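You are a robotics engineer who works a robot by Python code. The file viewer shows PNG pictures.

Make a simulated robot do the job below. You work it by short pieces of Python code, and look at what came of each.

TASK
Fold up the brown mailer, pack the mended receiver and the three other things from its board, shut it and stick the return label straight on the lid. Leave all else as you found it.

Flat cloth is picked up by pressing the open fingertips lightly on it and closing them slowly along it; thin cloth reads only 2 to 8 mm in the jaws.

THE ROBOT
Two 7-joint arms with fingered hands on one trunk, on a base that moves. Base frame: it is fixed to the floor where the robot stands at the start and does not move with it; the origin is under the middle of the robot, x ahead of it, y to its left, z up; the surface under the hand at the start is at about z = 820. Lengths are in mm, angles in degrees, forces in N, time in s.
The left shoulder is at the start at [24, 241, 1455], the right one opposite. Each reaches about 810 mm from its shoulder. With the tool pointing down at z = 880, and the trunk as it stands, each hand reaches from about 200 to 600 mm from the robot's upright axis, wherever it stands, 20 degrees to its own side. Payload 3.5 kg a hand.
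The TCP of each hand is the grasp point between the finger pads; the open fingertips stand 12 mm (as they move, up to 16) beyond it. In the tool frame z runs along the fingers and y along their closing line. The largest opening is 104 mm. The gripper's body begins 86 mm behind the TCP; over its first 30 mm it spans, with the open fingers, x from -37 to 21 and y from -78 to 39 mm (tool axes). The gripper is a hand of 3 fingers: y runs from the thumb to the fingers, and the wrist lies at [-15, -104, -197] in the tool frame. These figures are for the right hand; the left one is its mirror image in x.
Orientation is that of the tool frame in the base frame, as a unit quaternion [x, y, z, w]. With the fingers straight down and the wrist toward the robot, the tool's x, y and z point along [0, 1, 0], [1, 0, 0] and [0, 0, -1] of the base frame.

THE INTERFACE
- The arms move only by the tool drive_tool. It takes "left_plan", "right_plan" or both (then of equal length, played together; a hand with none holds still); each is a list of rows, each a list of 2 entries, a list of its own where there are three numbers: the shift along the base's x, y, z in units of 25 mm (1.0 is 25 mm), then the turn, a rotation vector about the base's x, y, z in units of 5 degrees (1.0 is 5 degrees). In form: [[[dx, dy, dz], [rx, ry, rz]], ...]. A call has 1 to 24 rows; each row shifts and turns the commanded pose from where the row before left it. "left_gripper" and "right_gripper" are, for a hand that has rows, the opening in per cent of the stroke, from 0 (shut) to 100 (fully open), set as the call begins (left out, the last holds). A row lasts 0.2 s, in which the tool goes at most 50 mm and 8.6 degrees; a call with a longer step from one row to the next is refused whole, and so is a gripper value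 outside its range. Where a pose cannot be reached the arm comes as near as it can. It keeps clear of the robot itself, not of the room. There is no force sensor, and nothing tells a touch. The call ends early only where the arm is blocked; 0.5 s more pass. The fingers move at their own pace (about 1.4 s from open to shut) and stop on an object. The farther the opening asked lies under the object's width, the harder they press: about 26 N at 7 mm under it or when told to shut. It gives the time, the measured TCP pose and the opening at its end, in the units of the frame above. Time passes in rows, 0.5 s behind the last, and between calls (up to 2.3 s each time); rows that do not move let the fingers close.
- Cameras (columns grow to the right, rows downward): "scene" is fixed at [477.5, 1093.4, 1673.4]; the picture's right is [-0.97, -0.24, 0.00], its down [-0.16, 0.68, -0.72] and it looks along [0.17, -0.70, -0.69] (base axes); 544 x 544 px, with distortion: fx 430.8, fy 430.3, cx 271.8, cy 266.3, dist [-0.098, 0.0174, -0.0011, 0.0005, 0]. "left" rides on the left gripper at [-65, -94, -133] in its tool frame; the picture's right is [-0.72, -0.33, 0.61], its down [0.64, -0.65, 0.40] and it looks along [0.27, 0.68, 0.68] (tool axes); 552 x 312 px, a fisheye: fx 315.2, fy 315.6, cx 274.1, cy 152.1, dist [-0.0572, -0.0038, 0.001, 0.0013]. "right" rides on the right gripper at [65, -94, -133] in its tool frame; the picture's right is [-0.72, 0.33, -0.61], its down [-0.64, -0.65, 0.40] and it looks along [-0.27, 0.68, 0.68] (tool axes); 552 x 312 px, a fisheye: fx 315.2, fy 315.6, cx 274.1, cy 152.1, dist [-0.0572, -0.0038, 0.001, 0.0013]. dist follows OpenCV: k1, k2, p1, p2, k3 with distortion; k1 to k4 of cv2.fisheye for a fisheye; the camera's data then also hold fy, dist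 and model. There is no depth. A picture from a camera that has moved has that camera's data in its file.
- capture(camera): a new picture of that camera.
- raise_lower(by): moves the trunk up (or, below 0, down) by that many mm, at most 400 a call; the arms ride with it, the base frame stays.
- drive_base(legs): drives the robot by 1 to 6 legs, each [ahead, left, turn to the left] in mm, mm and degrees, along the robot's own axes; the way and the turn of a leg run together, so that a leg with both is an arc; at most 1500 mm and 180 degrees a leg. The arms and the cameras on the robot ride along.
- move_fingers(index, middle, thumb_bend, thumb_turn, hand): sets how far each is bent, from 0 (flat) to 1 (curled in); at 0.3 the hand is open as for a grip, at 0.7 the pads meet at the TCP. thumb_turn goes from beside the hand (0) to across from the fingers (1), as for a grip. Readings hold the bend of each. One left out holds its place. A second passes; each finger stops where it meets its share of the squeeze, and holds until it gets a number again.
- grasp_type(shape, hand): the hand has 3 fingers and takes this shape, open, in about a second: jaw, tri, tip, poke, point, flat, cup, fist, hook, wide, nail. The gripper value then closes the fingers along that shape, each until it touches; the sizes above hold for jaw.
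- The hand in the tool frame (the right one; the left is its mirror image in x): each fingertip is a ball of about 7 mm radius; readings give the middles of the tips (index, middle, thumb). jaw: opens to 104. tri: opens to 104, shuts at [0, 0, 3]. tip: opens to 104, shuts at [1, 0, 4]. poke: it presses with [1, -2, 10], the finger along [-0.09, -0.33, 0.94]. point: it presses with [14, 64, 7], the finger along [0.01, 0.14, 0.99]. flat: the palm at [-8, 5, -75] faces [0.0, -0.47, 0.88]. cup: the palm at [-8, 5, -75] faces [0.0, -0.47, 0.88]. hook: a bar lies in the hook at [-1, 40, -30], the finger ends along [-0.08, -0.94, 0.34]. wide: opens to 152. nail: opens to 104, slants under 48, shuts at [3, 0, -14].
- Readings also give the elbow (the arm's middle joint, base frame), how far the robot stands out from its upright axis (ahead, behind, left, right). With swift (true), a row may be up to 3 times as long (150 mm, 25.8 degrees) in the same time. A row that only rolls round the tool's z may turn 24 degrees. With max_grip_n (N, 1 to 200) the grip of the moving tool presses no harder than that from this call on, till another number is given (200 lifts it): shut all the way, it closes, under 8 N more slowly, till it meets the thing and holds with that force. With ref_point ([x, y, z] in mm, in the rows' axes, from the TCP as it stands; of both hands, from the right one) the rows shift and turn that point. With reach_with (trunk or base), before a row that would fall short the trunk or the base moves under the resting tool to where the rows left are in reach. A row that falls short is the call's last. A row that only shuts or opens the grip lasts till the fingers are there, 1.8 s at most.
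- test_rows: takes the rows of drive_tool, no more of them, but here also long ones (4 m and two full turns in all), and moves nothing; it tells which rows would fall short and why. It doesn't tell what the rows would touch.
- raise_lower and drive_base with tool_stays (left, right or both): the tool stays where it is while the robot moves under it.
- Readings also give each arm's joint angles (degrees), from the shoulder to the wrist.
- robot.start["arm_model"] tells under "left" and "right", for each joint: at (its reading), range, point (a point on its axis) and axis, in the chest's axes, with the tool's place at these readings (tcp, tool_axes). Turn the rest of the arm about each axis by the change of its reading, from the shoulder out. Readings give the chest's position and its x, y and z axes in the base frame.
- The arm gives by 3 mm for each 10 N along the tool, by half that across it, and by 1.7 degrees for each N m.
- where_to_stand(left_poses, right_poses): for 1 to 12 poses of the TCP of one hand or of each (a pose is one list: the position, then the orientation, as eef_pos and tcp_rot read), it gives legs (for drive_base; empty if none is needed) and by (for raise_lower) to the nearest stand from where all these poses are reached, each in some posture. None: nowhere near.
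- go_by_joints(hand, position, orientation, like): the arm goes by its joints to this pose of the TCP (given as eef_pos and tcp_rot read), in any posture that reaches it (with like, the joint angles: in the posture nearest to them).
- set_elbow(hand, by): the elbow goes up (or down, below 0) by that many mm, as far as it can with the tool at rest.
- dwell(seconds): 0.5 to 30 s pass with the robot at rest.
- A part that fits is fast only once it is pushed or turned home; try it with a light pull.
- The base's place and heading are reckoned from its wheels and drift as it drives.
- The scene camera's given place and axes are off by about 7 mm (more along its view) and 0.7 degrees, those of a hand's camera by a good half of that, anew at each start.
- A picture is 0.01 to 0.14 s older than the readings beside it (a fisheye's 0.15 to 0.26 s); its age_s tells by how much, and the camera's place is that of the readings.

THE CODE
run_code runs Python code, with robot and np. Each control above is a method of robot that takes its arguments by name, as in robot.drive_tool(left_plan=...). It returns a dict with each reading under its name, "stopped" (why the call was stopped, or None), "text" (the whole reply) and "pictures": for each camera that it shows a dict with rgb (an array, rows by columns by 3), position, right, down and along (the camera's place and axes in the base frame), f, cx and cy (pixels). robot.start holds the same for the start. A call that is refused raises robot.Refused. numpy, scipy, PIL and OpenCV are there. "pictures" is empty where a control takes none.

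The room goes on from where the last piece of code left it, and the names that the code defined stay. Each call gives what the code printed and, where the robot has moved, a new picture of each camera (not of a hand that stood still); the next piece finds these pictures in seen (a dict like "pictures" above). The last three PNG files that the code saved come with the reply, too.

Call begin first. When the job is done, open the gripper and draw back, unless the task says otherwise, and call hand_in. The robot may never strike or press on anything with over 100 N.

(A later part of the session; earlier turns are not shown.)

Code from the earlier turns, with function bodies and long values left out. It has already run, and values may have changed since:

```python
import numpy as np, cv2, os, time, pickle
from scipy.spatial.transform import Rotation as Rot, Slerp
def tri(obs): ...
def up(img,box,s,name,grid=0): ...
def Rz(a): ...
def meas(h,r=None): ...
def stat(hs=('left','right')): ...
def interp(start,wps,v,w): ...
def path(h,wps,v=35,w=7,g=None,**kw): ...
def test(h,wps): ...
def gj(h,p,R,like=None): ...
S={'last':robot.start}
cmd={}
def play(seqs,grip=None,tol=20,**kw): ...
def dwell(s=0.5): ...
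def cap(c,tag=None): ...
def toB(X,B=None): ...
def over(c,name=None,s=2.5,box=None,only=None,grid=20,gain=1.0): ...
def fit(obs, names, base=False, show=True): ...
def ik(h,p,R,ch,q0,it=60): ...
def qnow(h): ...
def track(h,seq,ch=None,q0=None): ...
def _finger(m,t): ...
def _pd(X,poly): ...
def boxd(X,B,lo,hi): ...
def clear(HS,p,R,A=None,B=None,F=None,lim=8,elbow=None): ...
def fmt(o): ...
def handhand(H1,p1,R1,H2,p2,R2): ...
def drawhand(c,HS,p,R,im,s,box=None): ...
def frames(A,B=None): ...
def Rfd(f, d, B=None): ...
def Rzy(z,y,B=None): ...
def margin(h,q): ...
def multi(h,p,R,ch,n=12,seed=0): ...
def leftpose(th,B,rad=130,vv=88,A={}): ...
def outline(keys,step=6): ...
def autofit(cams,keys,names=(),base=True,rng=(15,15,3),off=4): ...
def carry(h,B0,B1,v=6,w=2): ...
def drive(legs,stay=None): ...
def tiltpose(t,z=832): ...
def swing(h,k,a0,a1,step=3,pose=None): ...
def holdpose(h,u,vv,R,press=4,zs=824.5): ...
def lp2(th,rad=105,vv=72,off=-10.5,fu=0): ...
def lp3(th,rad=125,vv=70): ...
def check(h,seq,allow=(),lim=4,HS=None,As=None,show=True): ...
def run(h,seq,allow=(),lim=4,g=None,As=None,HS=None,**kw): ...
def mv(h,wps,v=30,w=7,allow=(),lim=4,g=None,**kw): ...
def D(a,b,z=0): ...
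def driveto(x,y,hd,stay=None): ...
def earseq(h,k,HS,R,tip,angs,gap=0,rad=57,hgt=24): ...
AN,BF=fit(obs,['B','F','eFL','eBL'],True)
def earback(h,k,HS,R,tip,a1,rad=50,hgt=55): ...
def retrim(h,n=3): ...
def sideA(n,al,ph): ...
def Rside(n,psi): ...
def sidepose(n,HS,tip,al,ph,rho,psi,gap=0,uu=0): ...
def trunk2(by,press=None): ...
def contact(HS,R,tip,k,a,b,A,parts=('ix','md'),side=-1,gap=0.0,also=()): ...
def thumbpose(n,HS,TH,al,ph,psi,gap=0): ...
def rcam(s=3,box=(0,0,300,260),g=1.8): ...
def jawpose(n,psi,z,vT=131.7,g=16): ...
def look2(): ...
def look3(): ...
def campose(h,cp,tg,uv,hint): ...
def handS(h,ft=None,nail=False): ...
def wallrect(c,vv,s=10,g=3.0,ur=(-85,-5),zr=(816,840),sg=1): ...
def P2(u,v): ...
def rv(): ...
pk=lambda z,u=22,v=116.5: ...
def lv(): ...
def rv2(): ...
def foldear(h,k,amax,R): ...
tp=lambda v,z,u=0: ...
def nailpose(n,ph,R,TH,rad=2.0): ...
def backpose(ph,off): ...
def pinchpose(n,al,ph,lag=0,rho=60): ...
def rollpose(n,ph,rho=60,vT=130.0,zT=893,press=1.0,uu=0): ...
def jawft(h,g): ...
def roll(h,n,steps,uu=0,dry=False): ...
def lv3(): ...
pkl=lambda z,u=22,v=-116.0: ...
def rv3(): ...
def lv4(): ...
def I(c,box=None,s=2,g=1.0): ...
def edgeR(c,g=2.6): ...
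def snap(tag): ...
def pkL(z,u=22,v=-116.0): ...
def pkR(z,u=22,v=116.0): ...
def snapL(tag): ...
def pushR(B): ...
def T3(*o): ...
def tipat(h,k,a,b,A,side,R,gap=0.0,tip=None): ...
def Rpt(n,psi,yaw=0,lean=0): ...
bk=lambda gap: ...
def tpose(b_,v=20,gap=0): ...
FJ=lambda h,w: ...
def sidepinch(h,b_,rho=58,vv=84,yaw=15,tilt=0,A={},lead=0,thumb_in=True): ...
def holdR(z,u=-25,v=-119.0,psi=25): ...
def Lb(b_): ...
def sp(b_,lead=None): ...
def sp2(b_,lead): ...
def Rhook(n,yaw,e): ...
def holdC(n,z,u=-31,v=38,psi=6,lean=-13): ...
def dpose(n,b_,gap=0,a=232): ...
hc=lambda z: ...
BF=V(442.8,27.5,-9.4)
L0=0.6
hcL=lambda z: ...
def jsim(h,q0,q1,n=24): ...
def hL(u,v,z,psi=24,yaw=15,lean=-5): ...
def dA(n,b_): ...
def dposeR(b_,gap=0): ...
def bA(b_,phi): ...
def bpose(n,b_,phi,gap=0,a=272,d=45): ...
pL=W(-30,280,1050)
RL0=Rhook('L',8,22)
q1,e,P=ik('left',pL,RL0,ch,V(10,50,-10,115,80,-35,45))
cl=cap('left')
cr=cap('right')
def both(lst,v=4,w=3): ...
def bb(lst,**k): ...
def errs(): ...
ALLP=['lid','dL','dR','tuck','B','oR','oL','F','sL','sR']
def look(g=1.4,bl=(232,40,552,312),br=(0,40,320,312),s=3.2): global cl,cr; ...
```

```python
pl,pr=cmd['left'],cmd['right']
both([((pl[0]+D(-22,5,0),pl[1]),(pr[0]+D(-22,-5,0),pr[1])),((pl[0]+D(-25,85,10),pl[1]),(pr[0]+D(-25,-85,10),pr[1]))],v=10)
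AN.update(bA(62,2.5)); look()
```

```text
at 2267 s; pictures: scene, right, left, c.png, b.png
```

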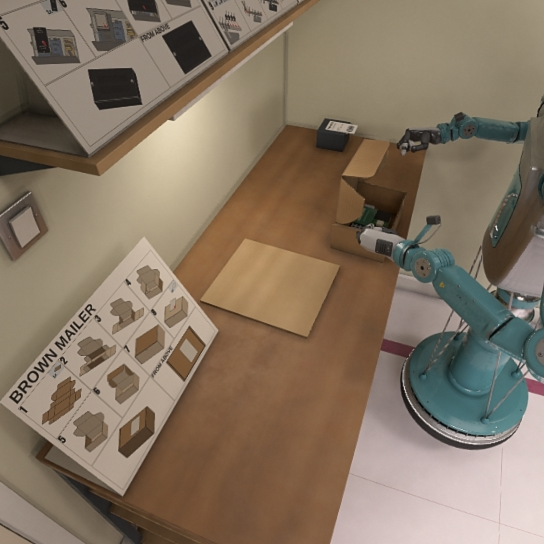

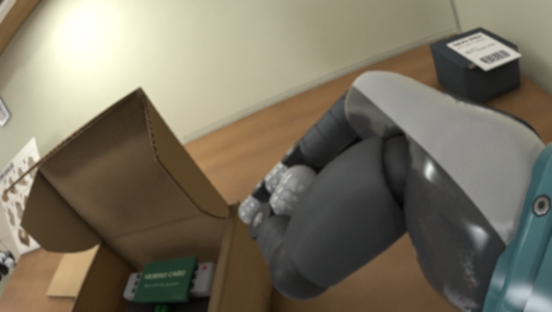

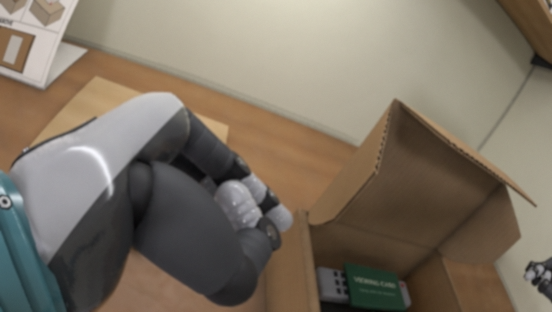

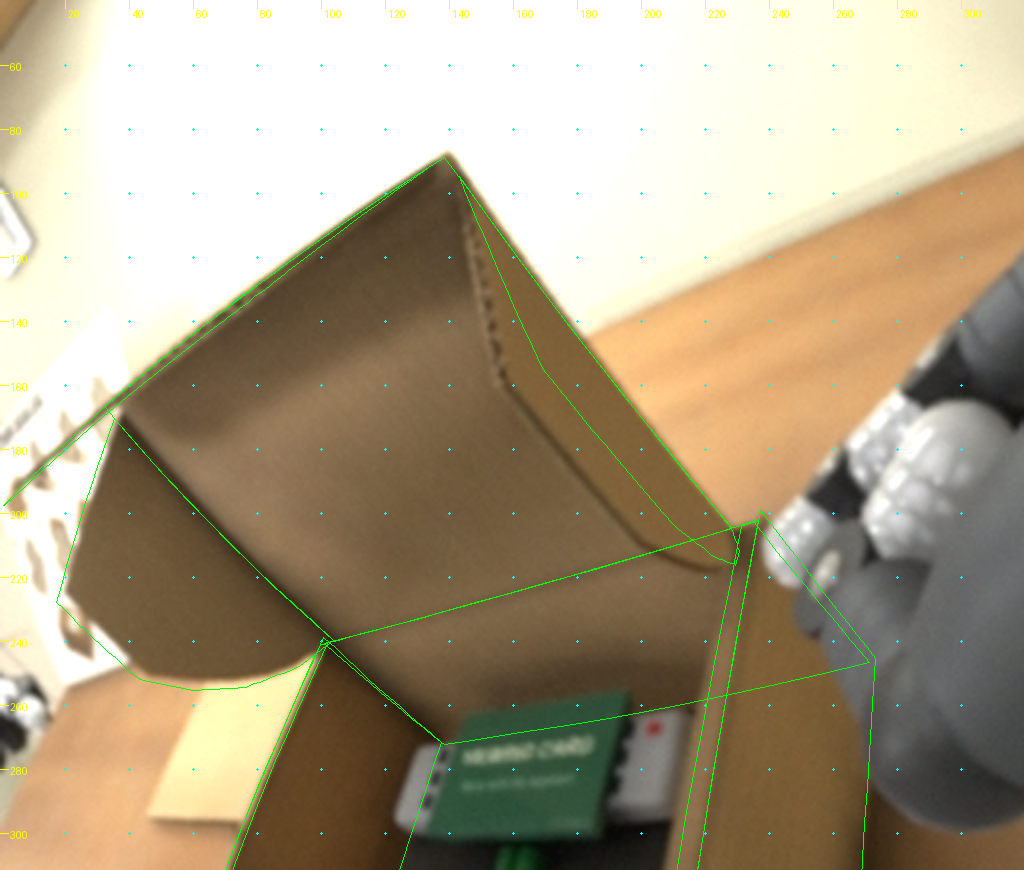

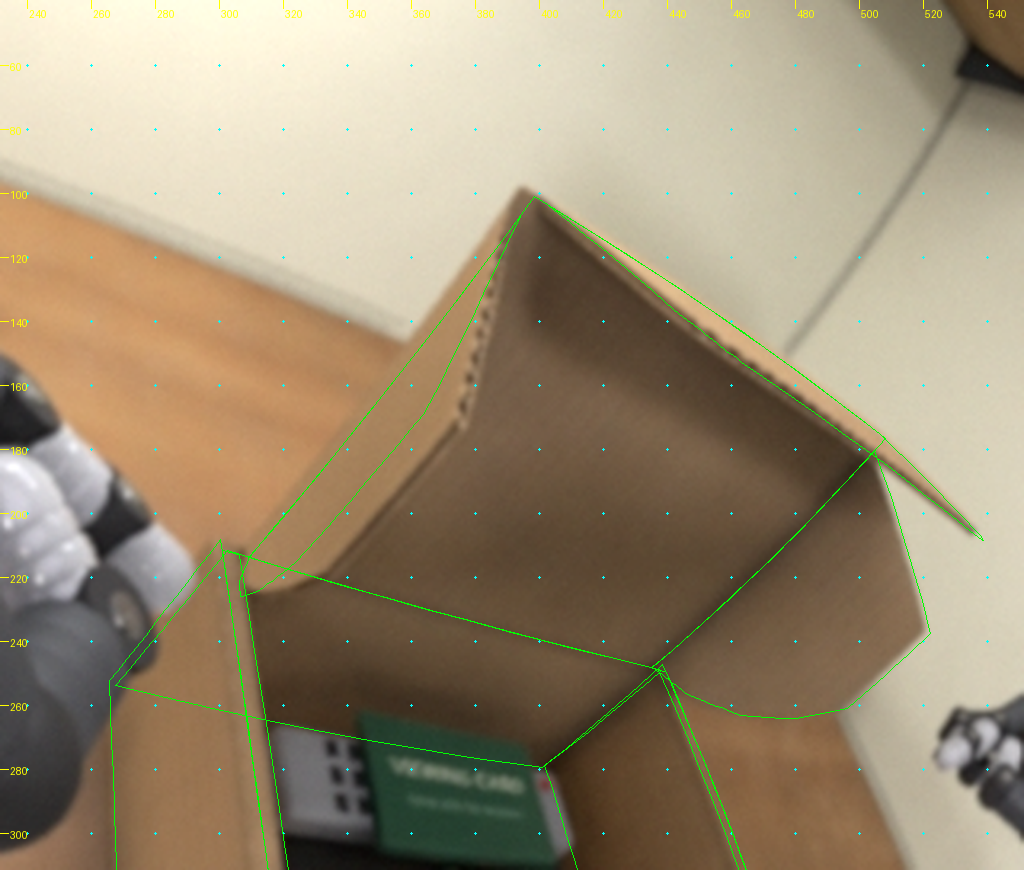

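```python
def bpose(n,b_,phi,gap=0,a=250,d=58):
    s=1 if n=='L' else -1; h='left' if n=='L' else 'right'
    R=Rhook(n,float(np.interp(b_,[60,90,130],[10,20,38])),22)
    return tipat(h,'d'+n,a,s*(112.5+d),bA(b_,phi),-1,R,gap)
AN.update(bA(70,2.3))
for n,h in (('L','left'),('R','right')):
    HS=handS(h)
    for b in (70,100,120,132):
        p,R=bpose(n,b,2.3); print(n,b,fmt(clear(HS,p,R,A=dict(AN,**bA(b,2.3)),lim=14)))
    print(test(h,[bpose(n,66,2.3,40)]+[bpose(n,b,2.3) for b in range(66,135,6)])[:60])
    print(check(h,interp(cmd[h],[bpose(n,66,2.3,40),bpose(n,66,2.3,5)],10,4)))
bb([(66,2.3,40),(66,2.3,5)],v=12,w=4)
bb([(b,2.3,0) for b in range(70,121,5)],v=4); errs()
AN.update(bA(120,2.3)); look()
```

```text
L 70 ix3/dL:0
L 100 ix3/dL:1
L 120 ix3/dL:1
L 132 ix3/dL:1 ix2/dL:14
every row is in reach
left fingertips at the last pose, as n
left ik 0 margin 14 hands (342, 'ix3', 'ix3') | ix3/dL:9
True
R 70 ix3/dR:-1
R 100 ix3/dR:0
R 120 ix3/dR:1
R 132 ix3/dR:1
every row is in reach
right fingertips at the last pose, as 
right ik 0 margin 16 hands (341, 'ix3', 'ix3') | ix3/dR:8
True
L [-0.2 -1.5  0.1] [-1.6, 0.8, 2.6] R [-1.3 -0.2 -0.9] [2.3, 0.0, 3.4]
at 2275 s; pictures: scene, right, left, c.png, b.png
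```

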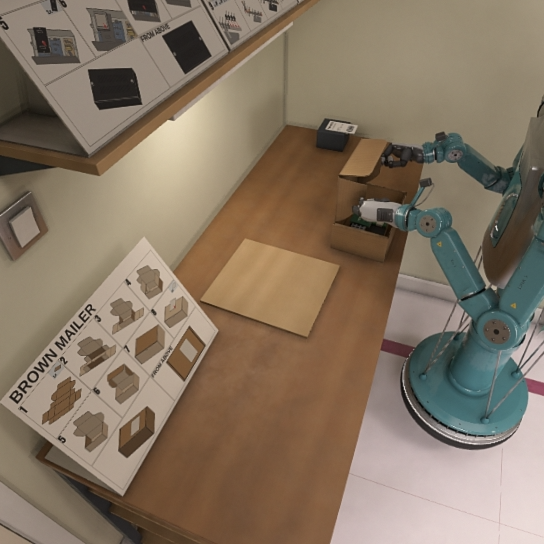

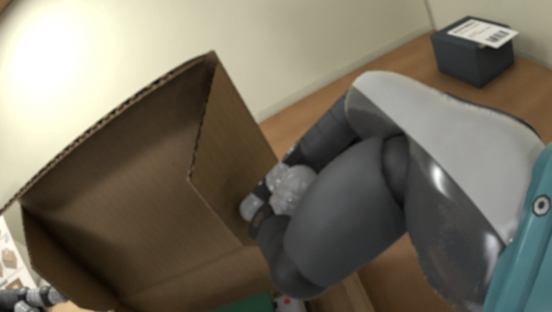

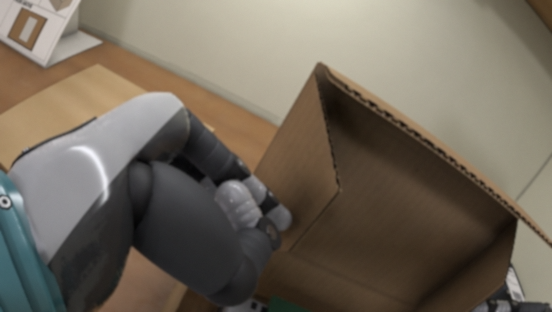

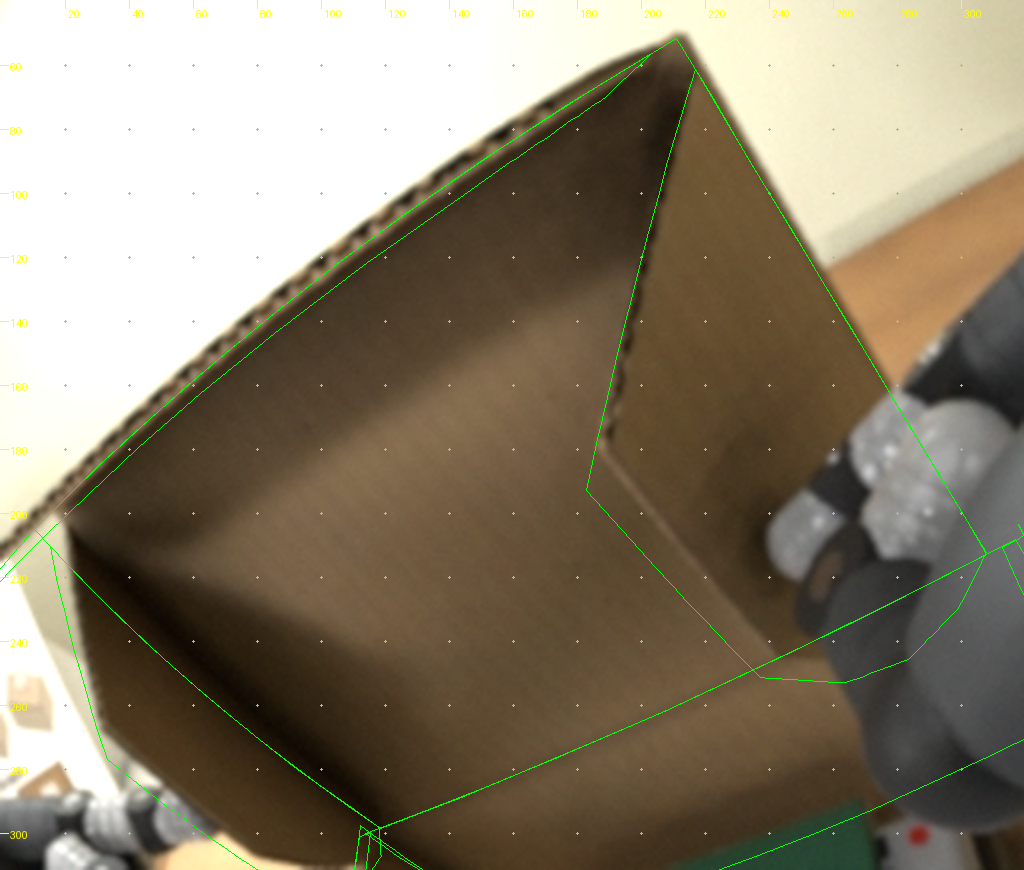

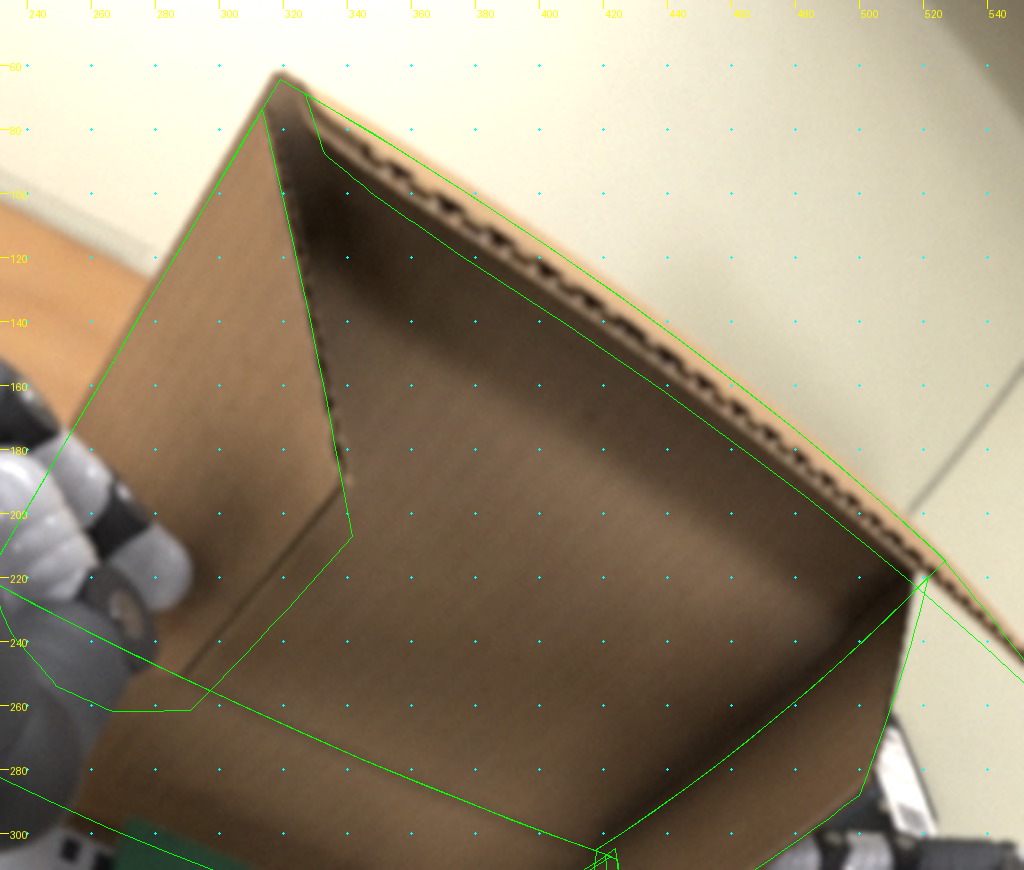

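```python
cl120,cr120=cl,cr
dwell(5)
bb([(b,2.3,0) for b in range(115,79,-5)]+[(78,2.3,6)],v=5); errs()
AN.update(bA(88,2.3)); look()
```

```text
L [-0.8 -1.6  0.3] [-2.9, -2.5, 2.0] R [ 0.5 -0.2 -0.7] [2.7, 0.6, 2.7]
at 2285 s; pictures: scene, right, left, c.png, b.png
```

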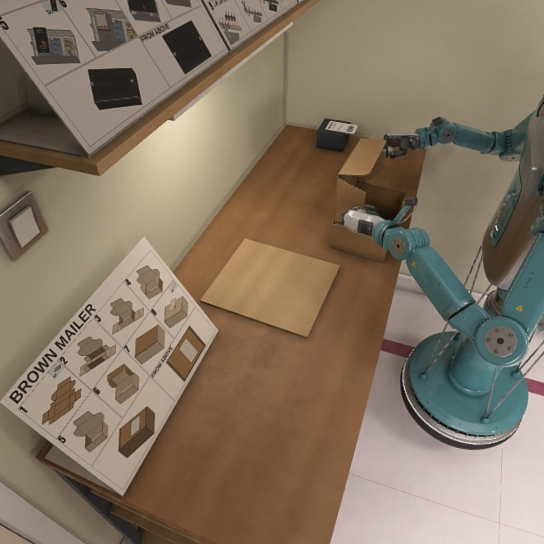

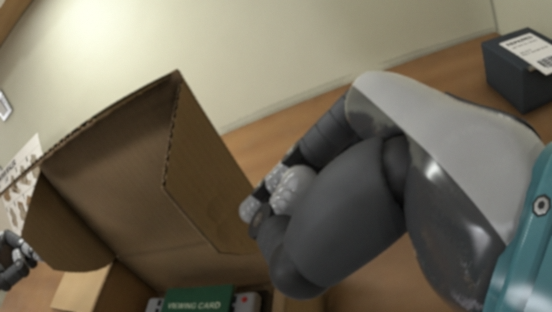

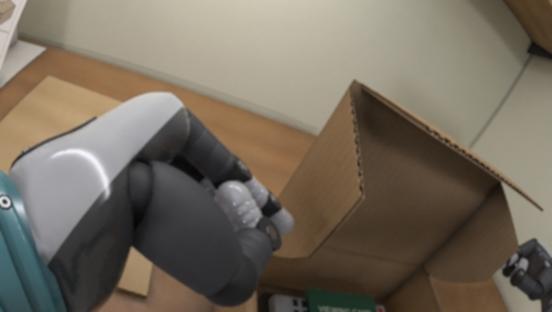

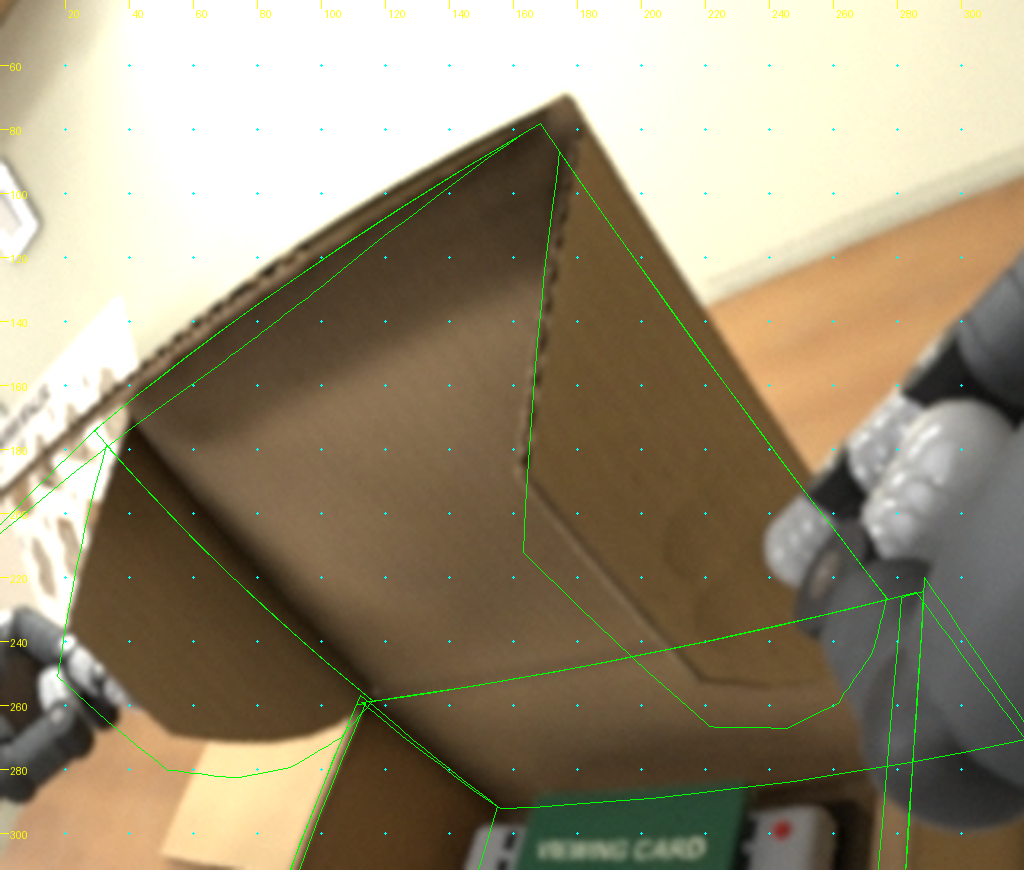

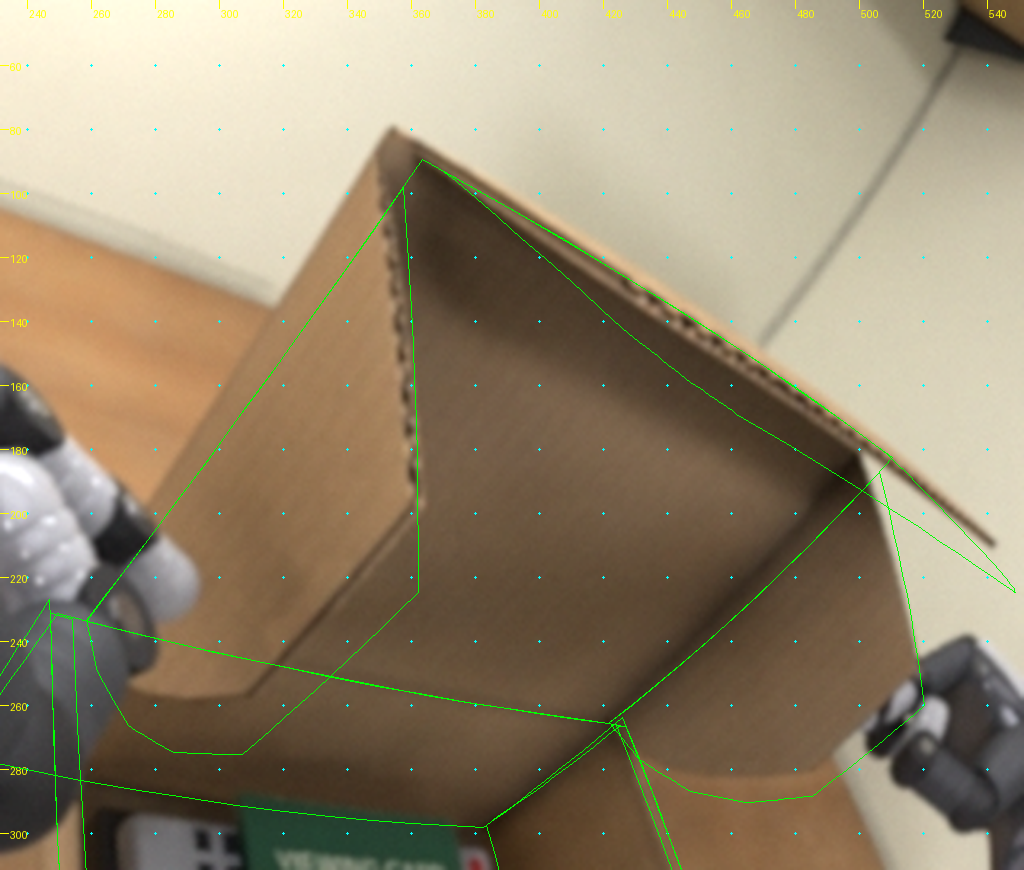

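```python
def Bt(obs): 
    X,r=tri(obs); return toB(X),r
print('R corner',Bt([(cr,(161.5,186)),(cl,(519.5,248))]))
print('L corner',Bt([(cl,(362.5,198)),(cr,(21,237))]))
print('R lid',Bt([(cr,(177,70)),(cl,(501,182))]))
print('L lid',Bt([(cl,(354,80)),(cr,(39,167))]))
obs=[(cr,(161.5,186),'dR',286,-189),(cl,(519.5,248),'dR',286,-189),(cl,(362.5,198),'dL',286,189),(cr,(21,237),'dL',286,189),
(cr,(177,70),'lid',322,-113.5),(cl,(501,182),'lid',321,-112.5),(cl,(354,80),'lid',322,113.5),(cr,(39,167),'lid',321,112.5),
(cr,(219,253),'dR',235,-189),(cl,(310,257),'dL',235,189),(cr,(114,258),'B',166.5,114),(cl,(423,265),'B',166.5,-114)]
A_,B_=fit(obs,['B','lid','dL','dR'],False)
A2,B2=fit(obs,['B','lid','dL','dR'],True)
```

```text
R corner (array([   4.5, -114.4, 1033.3]), [0.5, 0.5])
L corner (array([   7.9,  113.3, 1031.8]), [0.3, 0.3])
R lid (array([  82.7, -113.5, 1060.9]), [4.3, 4.3])
L lid (array([  88.6,  112.3, 1062.4]), [1.4, 1.4])
{'B': 91.6, 'lid': -3.8, 'dL': 87.7, 'dR': 88.4} [442.8  27.5  -9.4] res [1.1 0.8 0.2 2.9 1.9 7.6 3.2 4.7 4.  1.4 1.8 0.9]
{'B': 102.1, 'lid': -14.9, 'dL': 89.5, 'dR': 87.8} [458.2  25.8 -10.1] res [2.7 0.7 1.3 0.5 1.2 6.  0.6 2.3 1.9 1.  3.1 2.9]
at 2285 s; pictures: none, as the robot has not moved
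```

```python
bb([(b,-1,0) for b in (85,90,95,100,105,110,115,120,124,127)],v=4); errs()
dwell(4)
bb([(b,-1,0) for b in range(120,84,-5)]+[(82,-1,8)],v=5); errs()
AN.update(bA(93,-2)); look()
```

```text
L [-1.  -1.7  0.6] [-2.2, -1.1, 2.8] R [-1.4 -0.2 -3.1] [2.7, 0.6, 2.7]
L [ 1.3 -2.5 -0.8] [-2.7, -0.6, 2.5] R [-0.9 -1.9 -0. ] [2.3, -3.2, 1.2]
at 2298 s; pictures: scene, right, left, c.png, b.png
```

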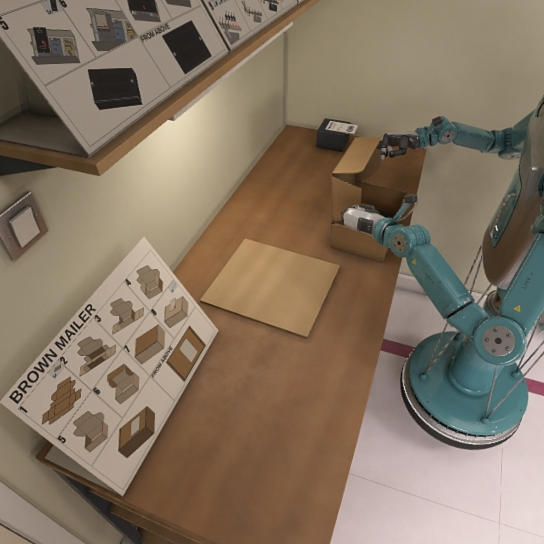

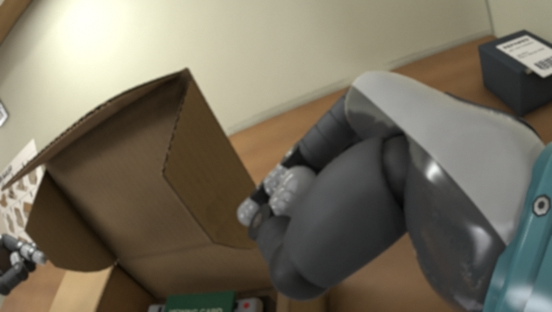

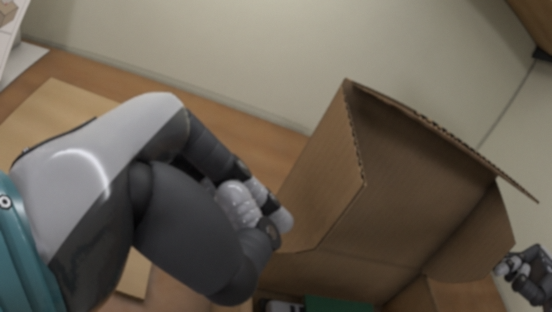

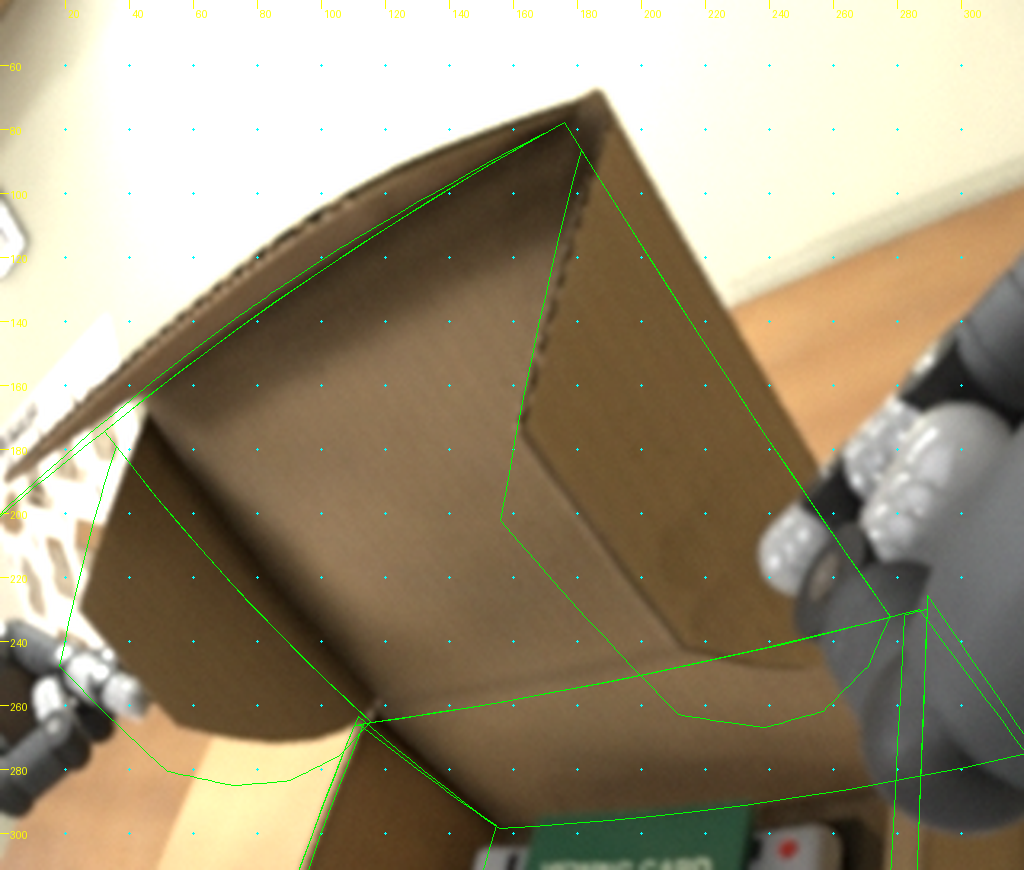

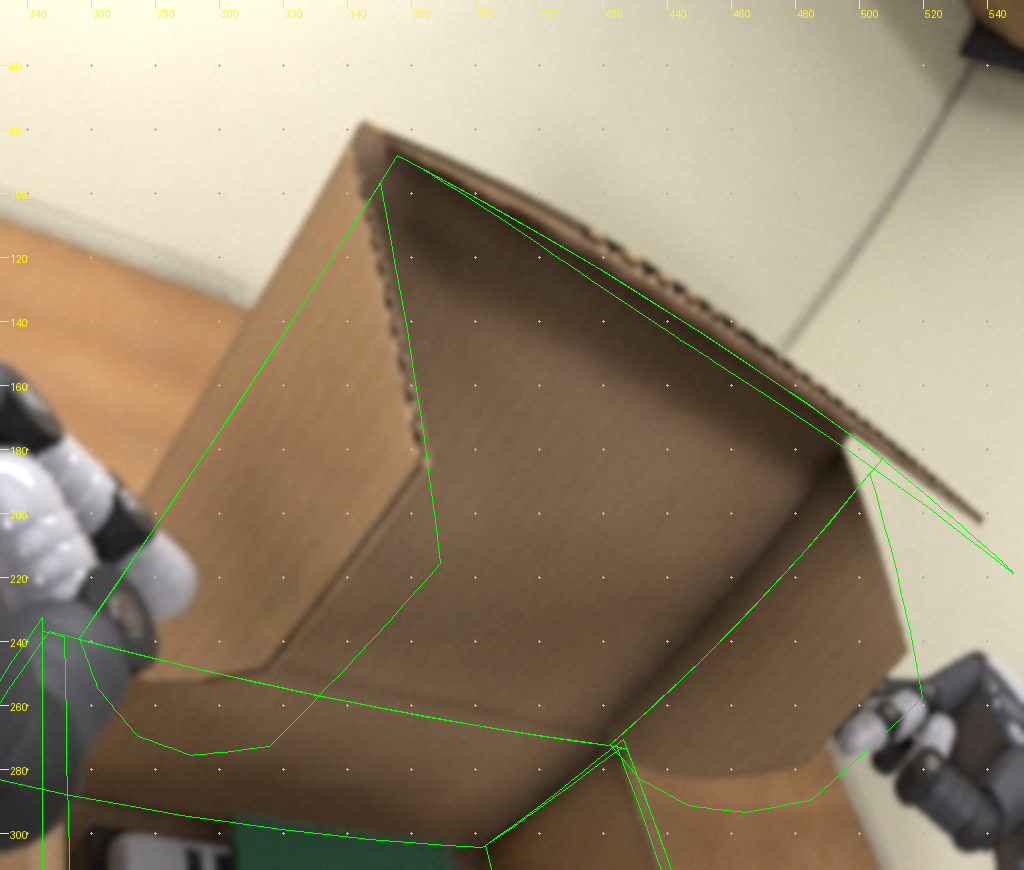

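```python
print('R corner',Bt([(cr,(162,173)),(cl,(515,242.5))]))
print('L corner',Bt([(cl,(365,184)),(cr,(24,230))]))
obs=[(cr,(162,173),'dR',286,-189),(cl,(515,242.5),'dR',286,-189),(cl,(365,184),'dL',286,189),(cr,(24,230),'dL',286,189),
(cr,(187,68),'lid',322,-113.5),(cl,(345,78),'lid',322,113.5),
(cr,(213,243),'dR',235,-189),(cl,(314,249),'dL',235,189),(cr,(180,247),'B',(166.5,114),(166.5,-114)),(cl,(360,256),'B',(166.5,114),(166.5,-114)),(cl,(539,202),'tuck',400,-97),(cr,(1,190),'tuck',400,97)]
A_,B_=fit(obs,['B','lid','dL','dR','tuck'],False)
AN.update(A_)
over(cr,'c.png',3.2,(0,40,320,312),only=ALLP,grid=20,gain=1.4); over(cl,'b.png',3.2,(232,40,552,312),only=ALLP,grid=20,gain=1.4)
up(seen['scene'],(300,120,440,280),6,'a.png')
```

```text
R corner (array([  19.5, -108.3, 1036.9]), [0.5, 0.5])
L corner (array([  22.2,  107.1, 1037.3]), [0.4, 0.4])
{'B': 85.7, 'lid': -0.9, 'dL': 93.2, 'dR': 93.7, 'tuck': 79.9} [442.8  27.5  -9.4] res [0.5 1.7 1.6 1.7 2.2 2.9 5.3 1.9 1.3 0.4 2.7 4.5]
at 2298 s; pictures: c.png, b.png, a.png
```

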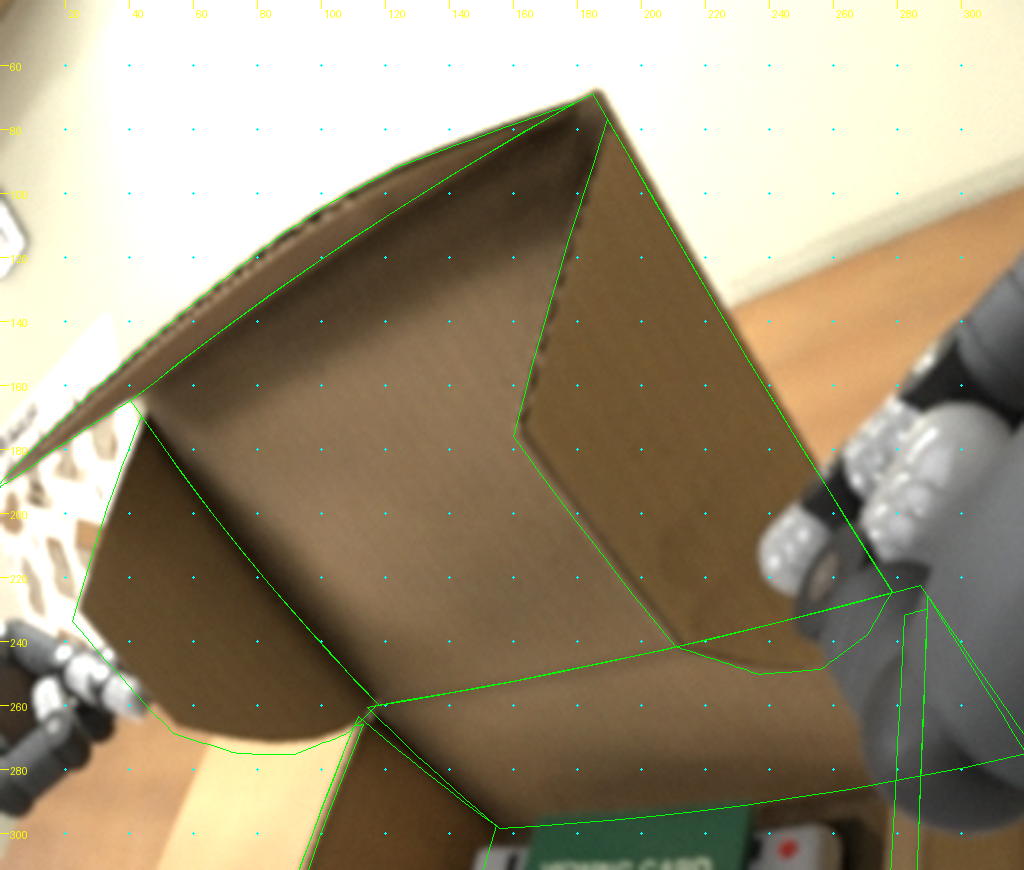

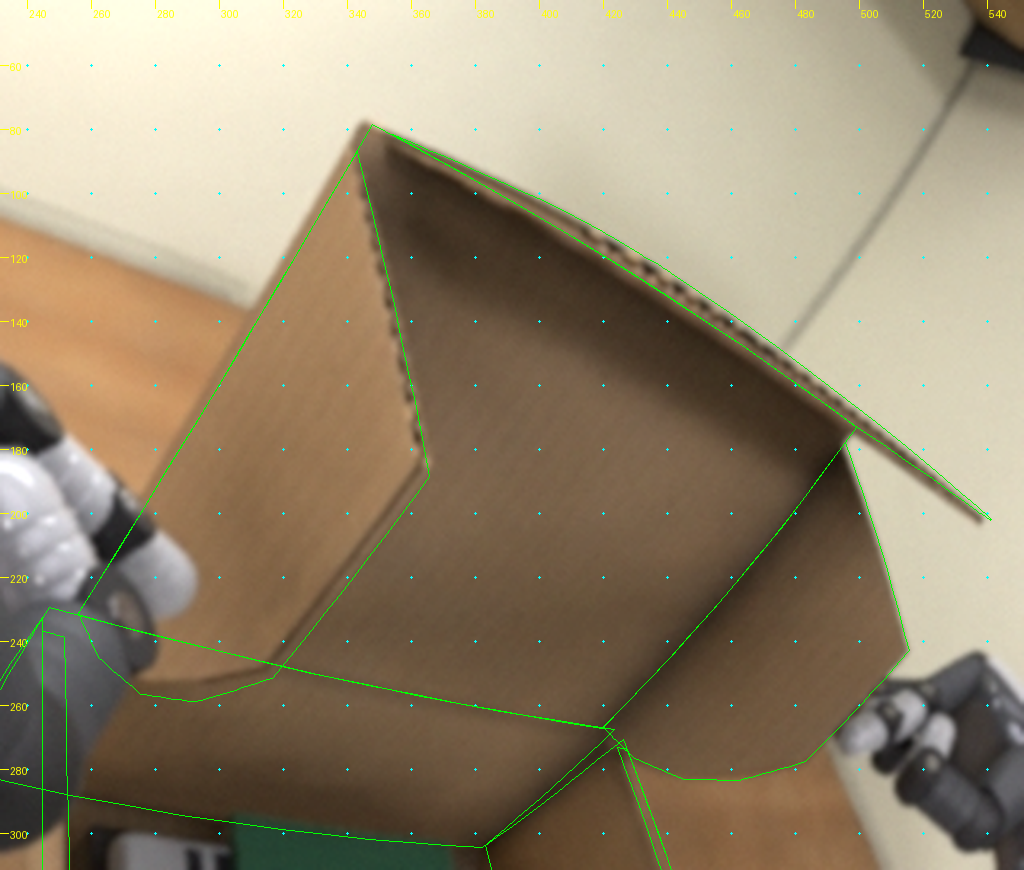

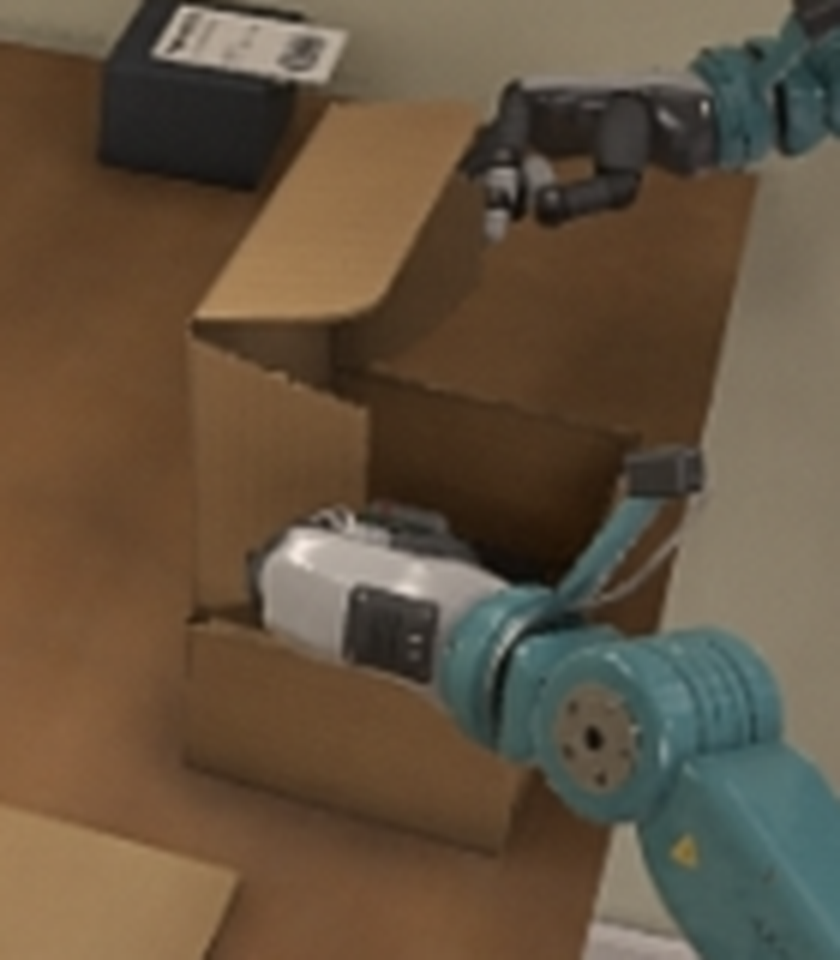

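```python
pl,pr=cmd['left'],cmd['right']
both([((pl[0]+D(-10,50,10),pl[1]),(pr[0]+D(-10,-50,10),pr[1])),((pl[0]+D(-40,110,50),pl[1]),(pr[0]+D(-60,-70,50),pr[1]))],v=15)
HS=handS('right')
def upose(b_,yaw,e,rho=66,v=-50,gap=0):
    return tipat('right','tuck',321+rho,v,{'tuck':b_},1,Rhook('R',yaw,e),gap)
for yaw in (50,60,70):
  for e in (0,-10):
    s_=[upose(80,yaw,e,gap=8),upose(56,yaw,e)]
    o=track('right',interp(cmd['right'],s_,20,6))
    p,R=s_[0]; p2,R2=s_[1]
    print(yaw,e,toB(p),np.round(o[-1][0]).astype(int).tolist(),'%.0f'%o[-1][1],toB(o[-1][2][3]),fmt(clear(HS,p,R,lim=20)),'|',fmt(clear(HS,p2,R2,A=dict(AN,tuck=56),lim=12)))
```

```text
50 0 [  28.1  -50.2 1065.1] [7, -10, -27, 127, -34, -44, 106] 0 [-392.1 -172.7  919.7] md1/dR:6 ix2/tuck:9 ix3/tuck:10 md2/dR:10 ix1/tuck:11 | ix3/tuck:4 ix2/tuck:6 ix1/tuck:11
50 -10 [  28.5  -50.  1064.5] [1, -18, -21, 122, -33, -23, 105] 0 [-423.3 -134.3  929.6] md1/dR:-3 md2/dR:8 ix3/tuck:10 ix2/tuck:13 ix1/tuck:17 ix1/dR:18 | ix3/tuck:4 ix2/tuck:9
60 0 [  28.2  -49.5 1065.1] [8, -13, -33, 123, -56, -49, 121] 0 [-391.6 -155.1  924.3] ix3/tuck:9 ix2/tuck:10 md1/dR:11 md2/dR:13 ix1/tuck:15 | ix3/tuck:3 ix2/tuck:8
60 -10 [  28.6  -49.2 1064.5] [4, -15, -30, 118, -70, -35, 139] 0 [-410.4 -148.6  924.9] md1/dR:5 ix3/tuck:10 md2/dR:10 ix2/tuck:13 | ix3/tuck:4 ix2/tuck:10
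70 0 [  28.3  -48.7 1065.1] [11, -15, -39, 117, -72, -60, 133] 0 [-375.6 -146.7  929. ] ix3/tuck:9 ix2/tuck:11 md1/dR:17 md2/dR:17 ix1/tuck:19 | ix3/tuck:3 ix2/tuck:9
70 -10 [  28.8  -48.5 1064.5] [8, -14, -37, 112, -85, -51, 151] 0 [-388.4 -149.5  926.3] ix3/tuck:10 md1/dR:13 ix2/tuck:14 md2/dR:14 | ix3/tuck:3 ix2/tuck:11
at 2301 s; pictures: scene, right, left
```

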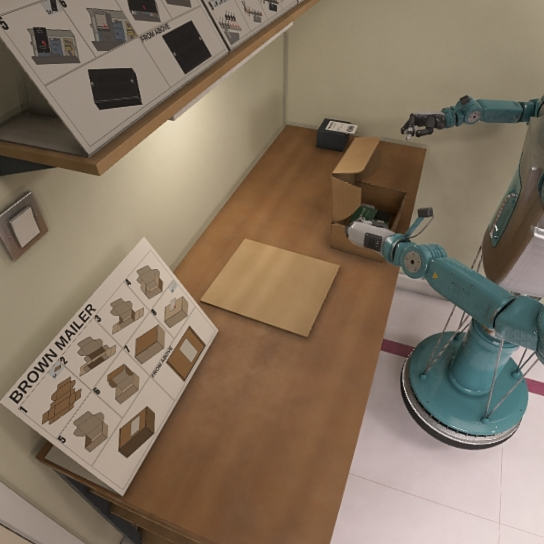

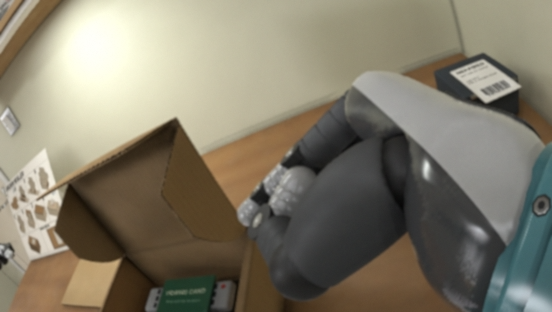

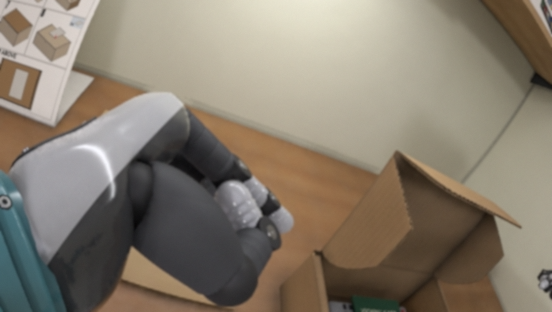

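```python
def upose(b_,gap=0,v=-95): return tipat('right','tuck',321+60,v,{'tuck':b_},1,Rhook('R',20,5),gap)
w=[upose(80,7,-170),upose(80,7,-130),upose(80,7)]
print(fmt(clear(HS,*upose(80,7),lim=20)),'|',fmt(clear(HS,*upose(56),A=dict(AN,tuck=56),lim=20)))
mv('right',w,v=10,w=4,lim=3)
path('right',[upose(b) for b in (80,75,70,65,60,57)],v=3)
AN['tuck']=57; dwell(0.5); cl=cap('left'); over(cl,'a.png',4,(300,120,552,312),only=ALLP,grid=20,gain=1.3); errs()
path('right',[upose(b) for b in (60,65,70,75)]+[upose(78,5)],v=4)
AN['tuck']=64; look(bl=(300,120,552,312),s=3.5,br=(0,40,300,312))
```

```text
ix2/tuck:6 ix3/tuck:6 ix3/dR:18 ix2/dR:18 md2/dR:18 md3/dR:19 | ix3/tuck:1 ix2/tuck:2
right ik 0 margin 11 hands (331, 'ix3', 'ix3') | ix2/tuck:6 ix3/tuck:6
L [ 1.9 -2.   0.3] [-2.7, -0.6, 2.5] R [-2.5  1.3 -1.2] [1.4, 2.7, 3.6]
at 2311 s; pictures: scene, right, a.png, c.png, b.png
```

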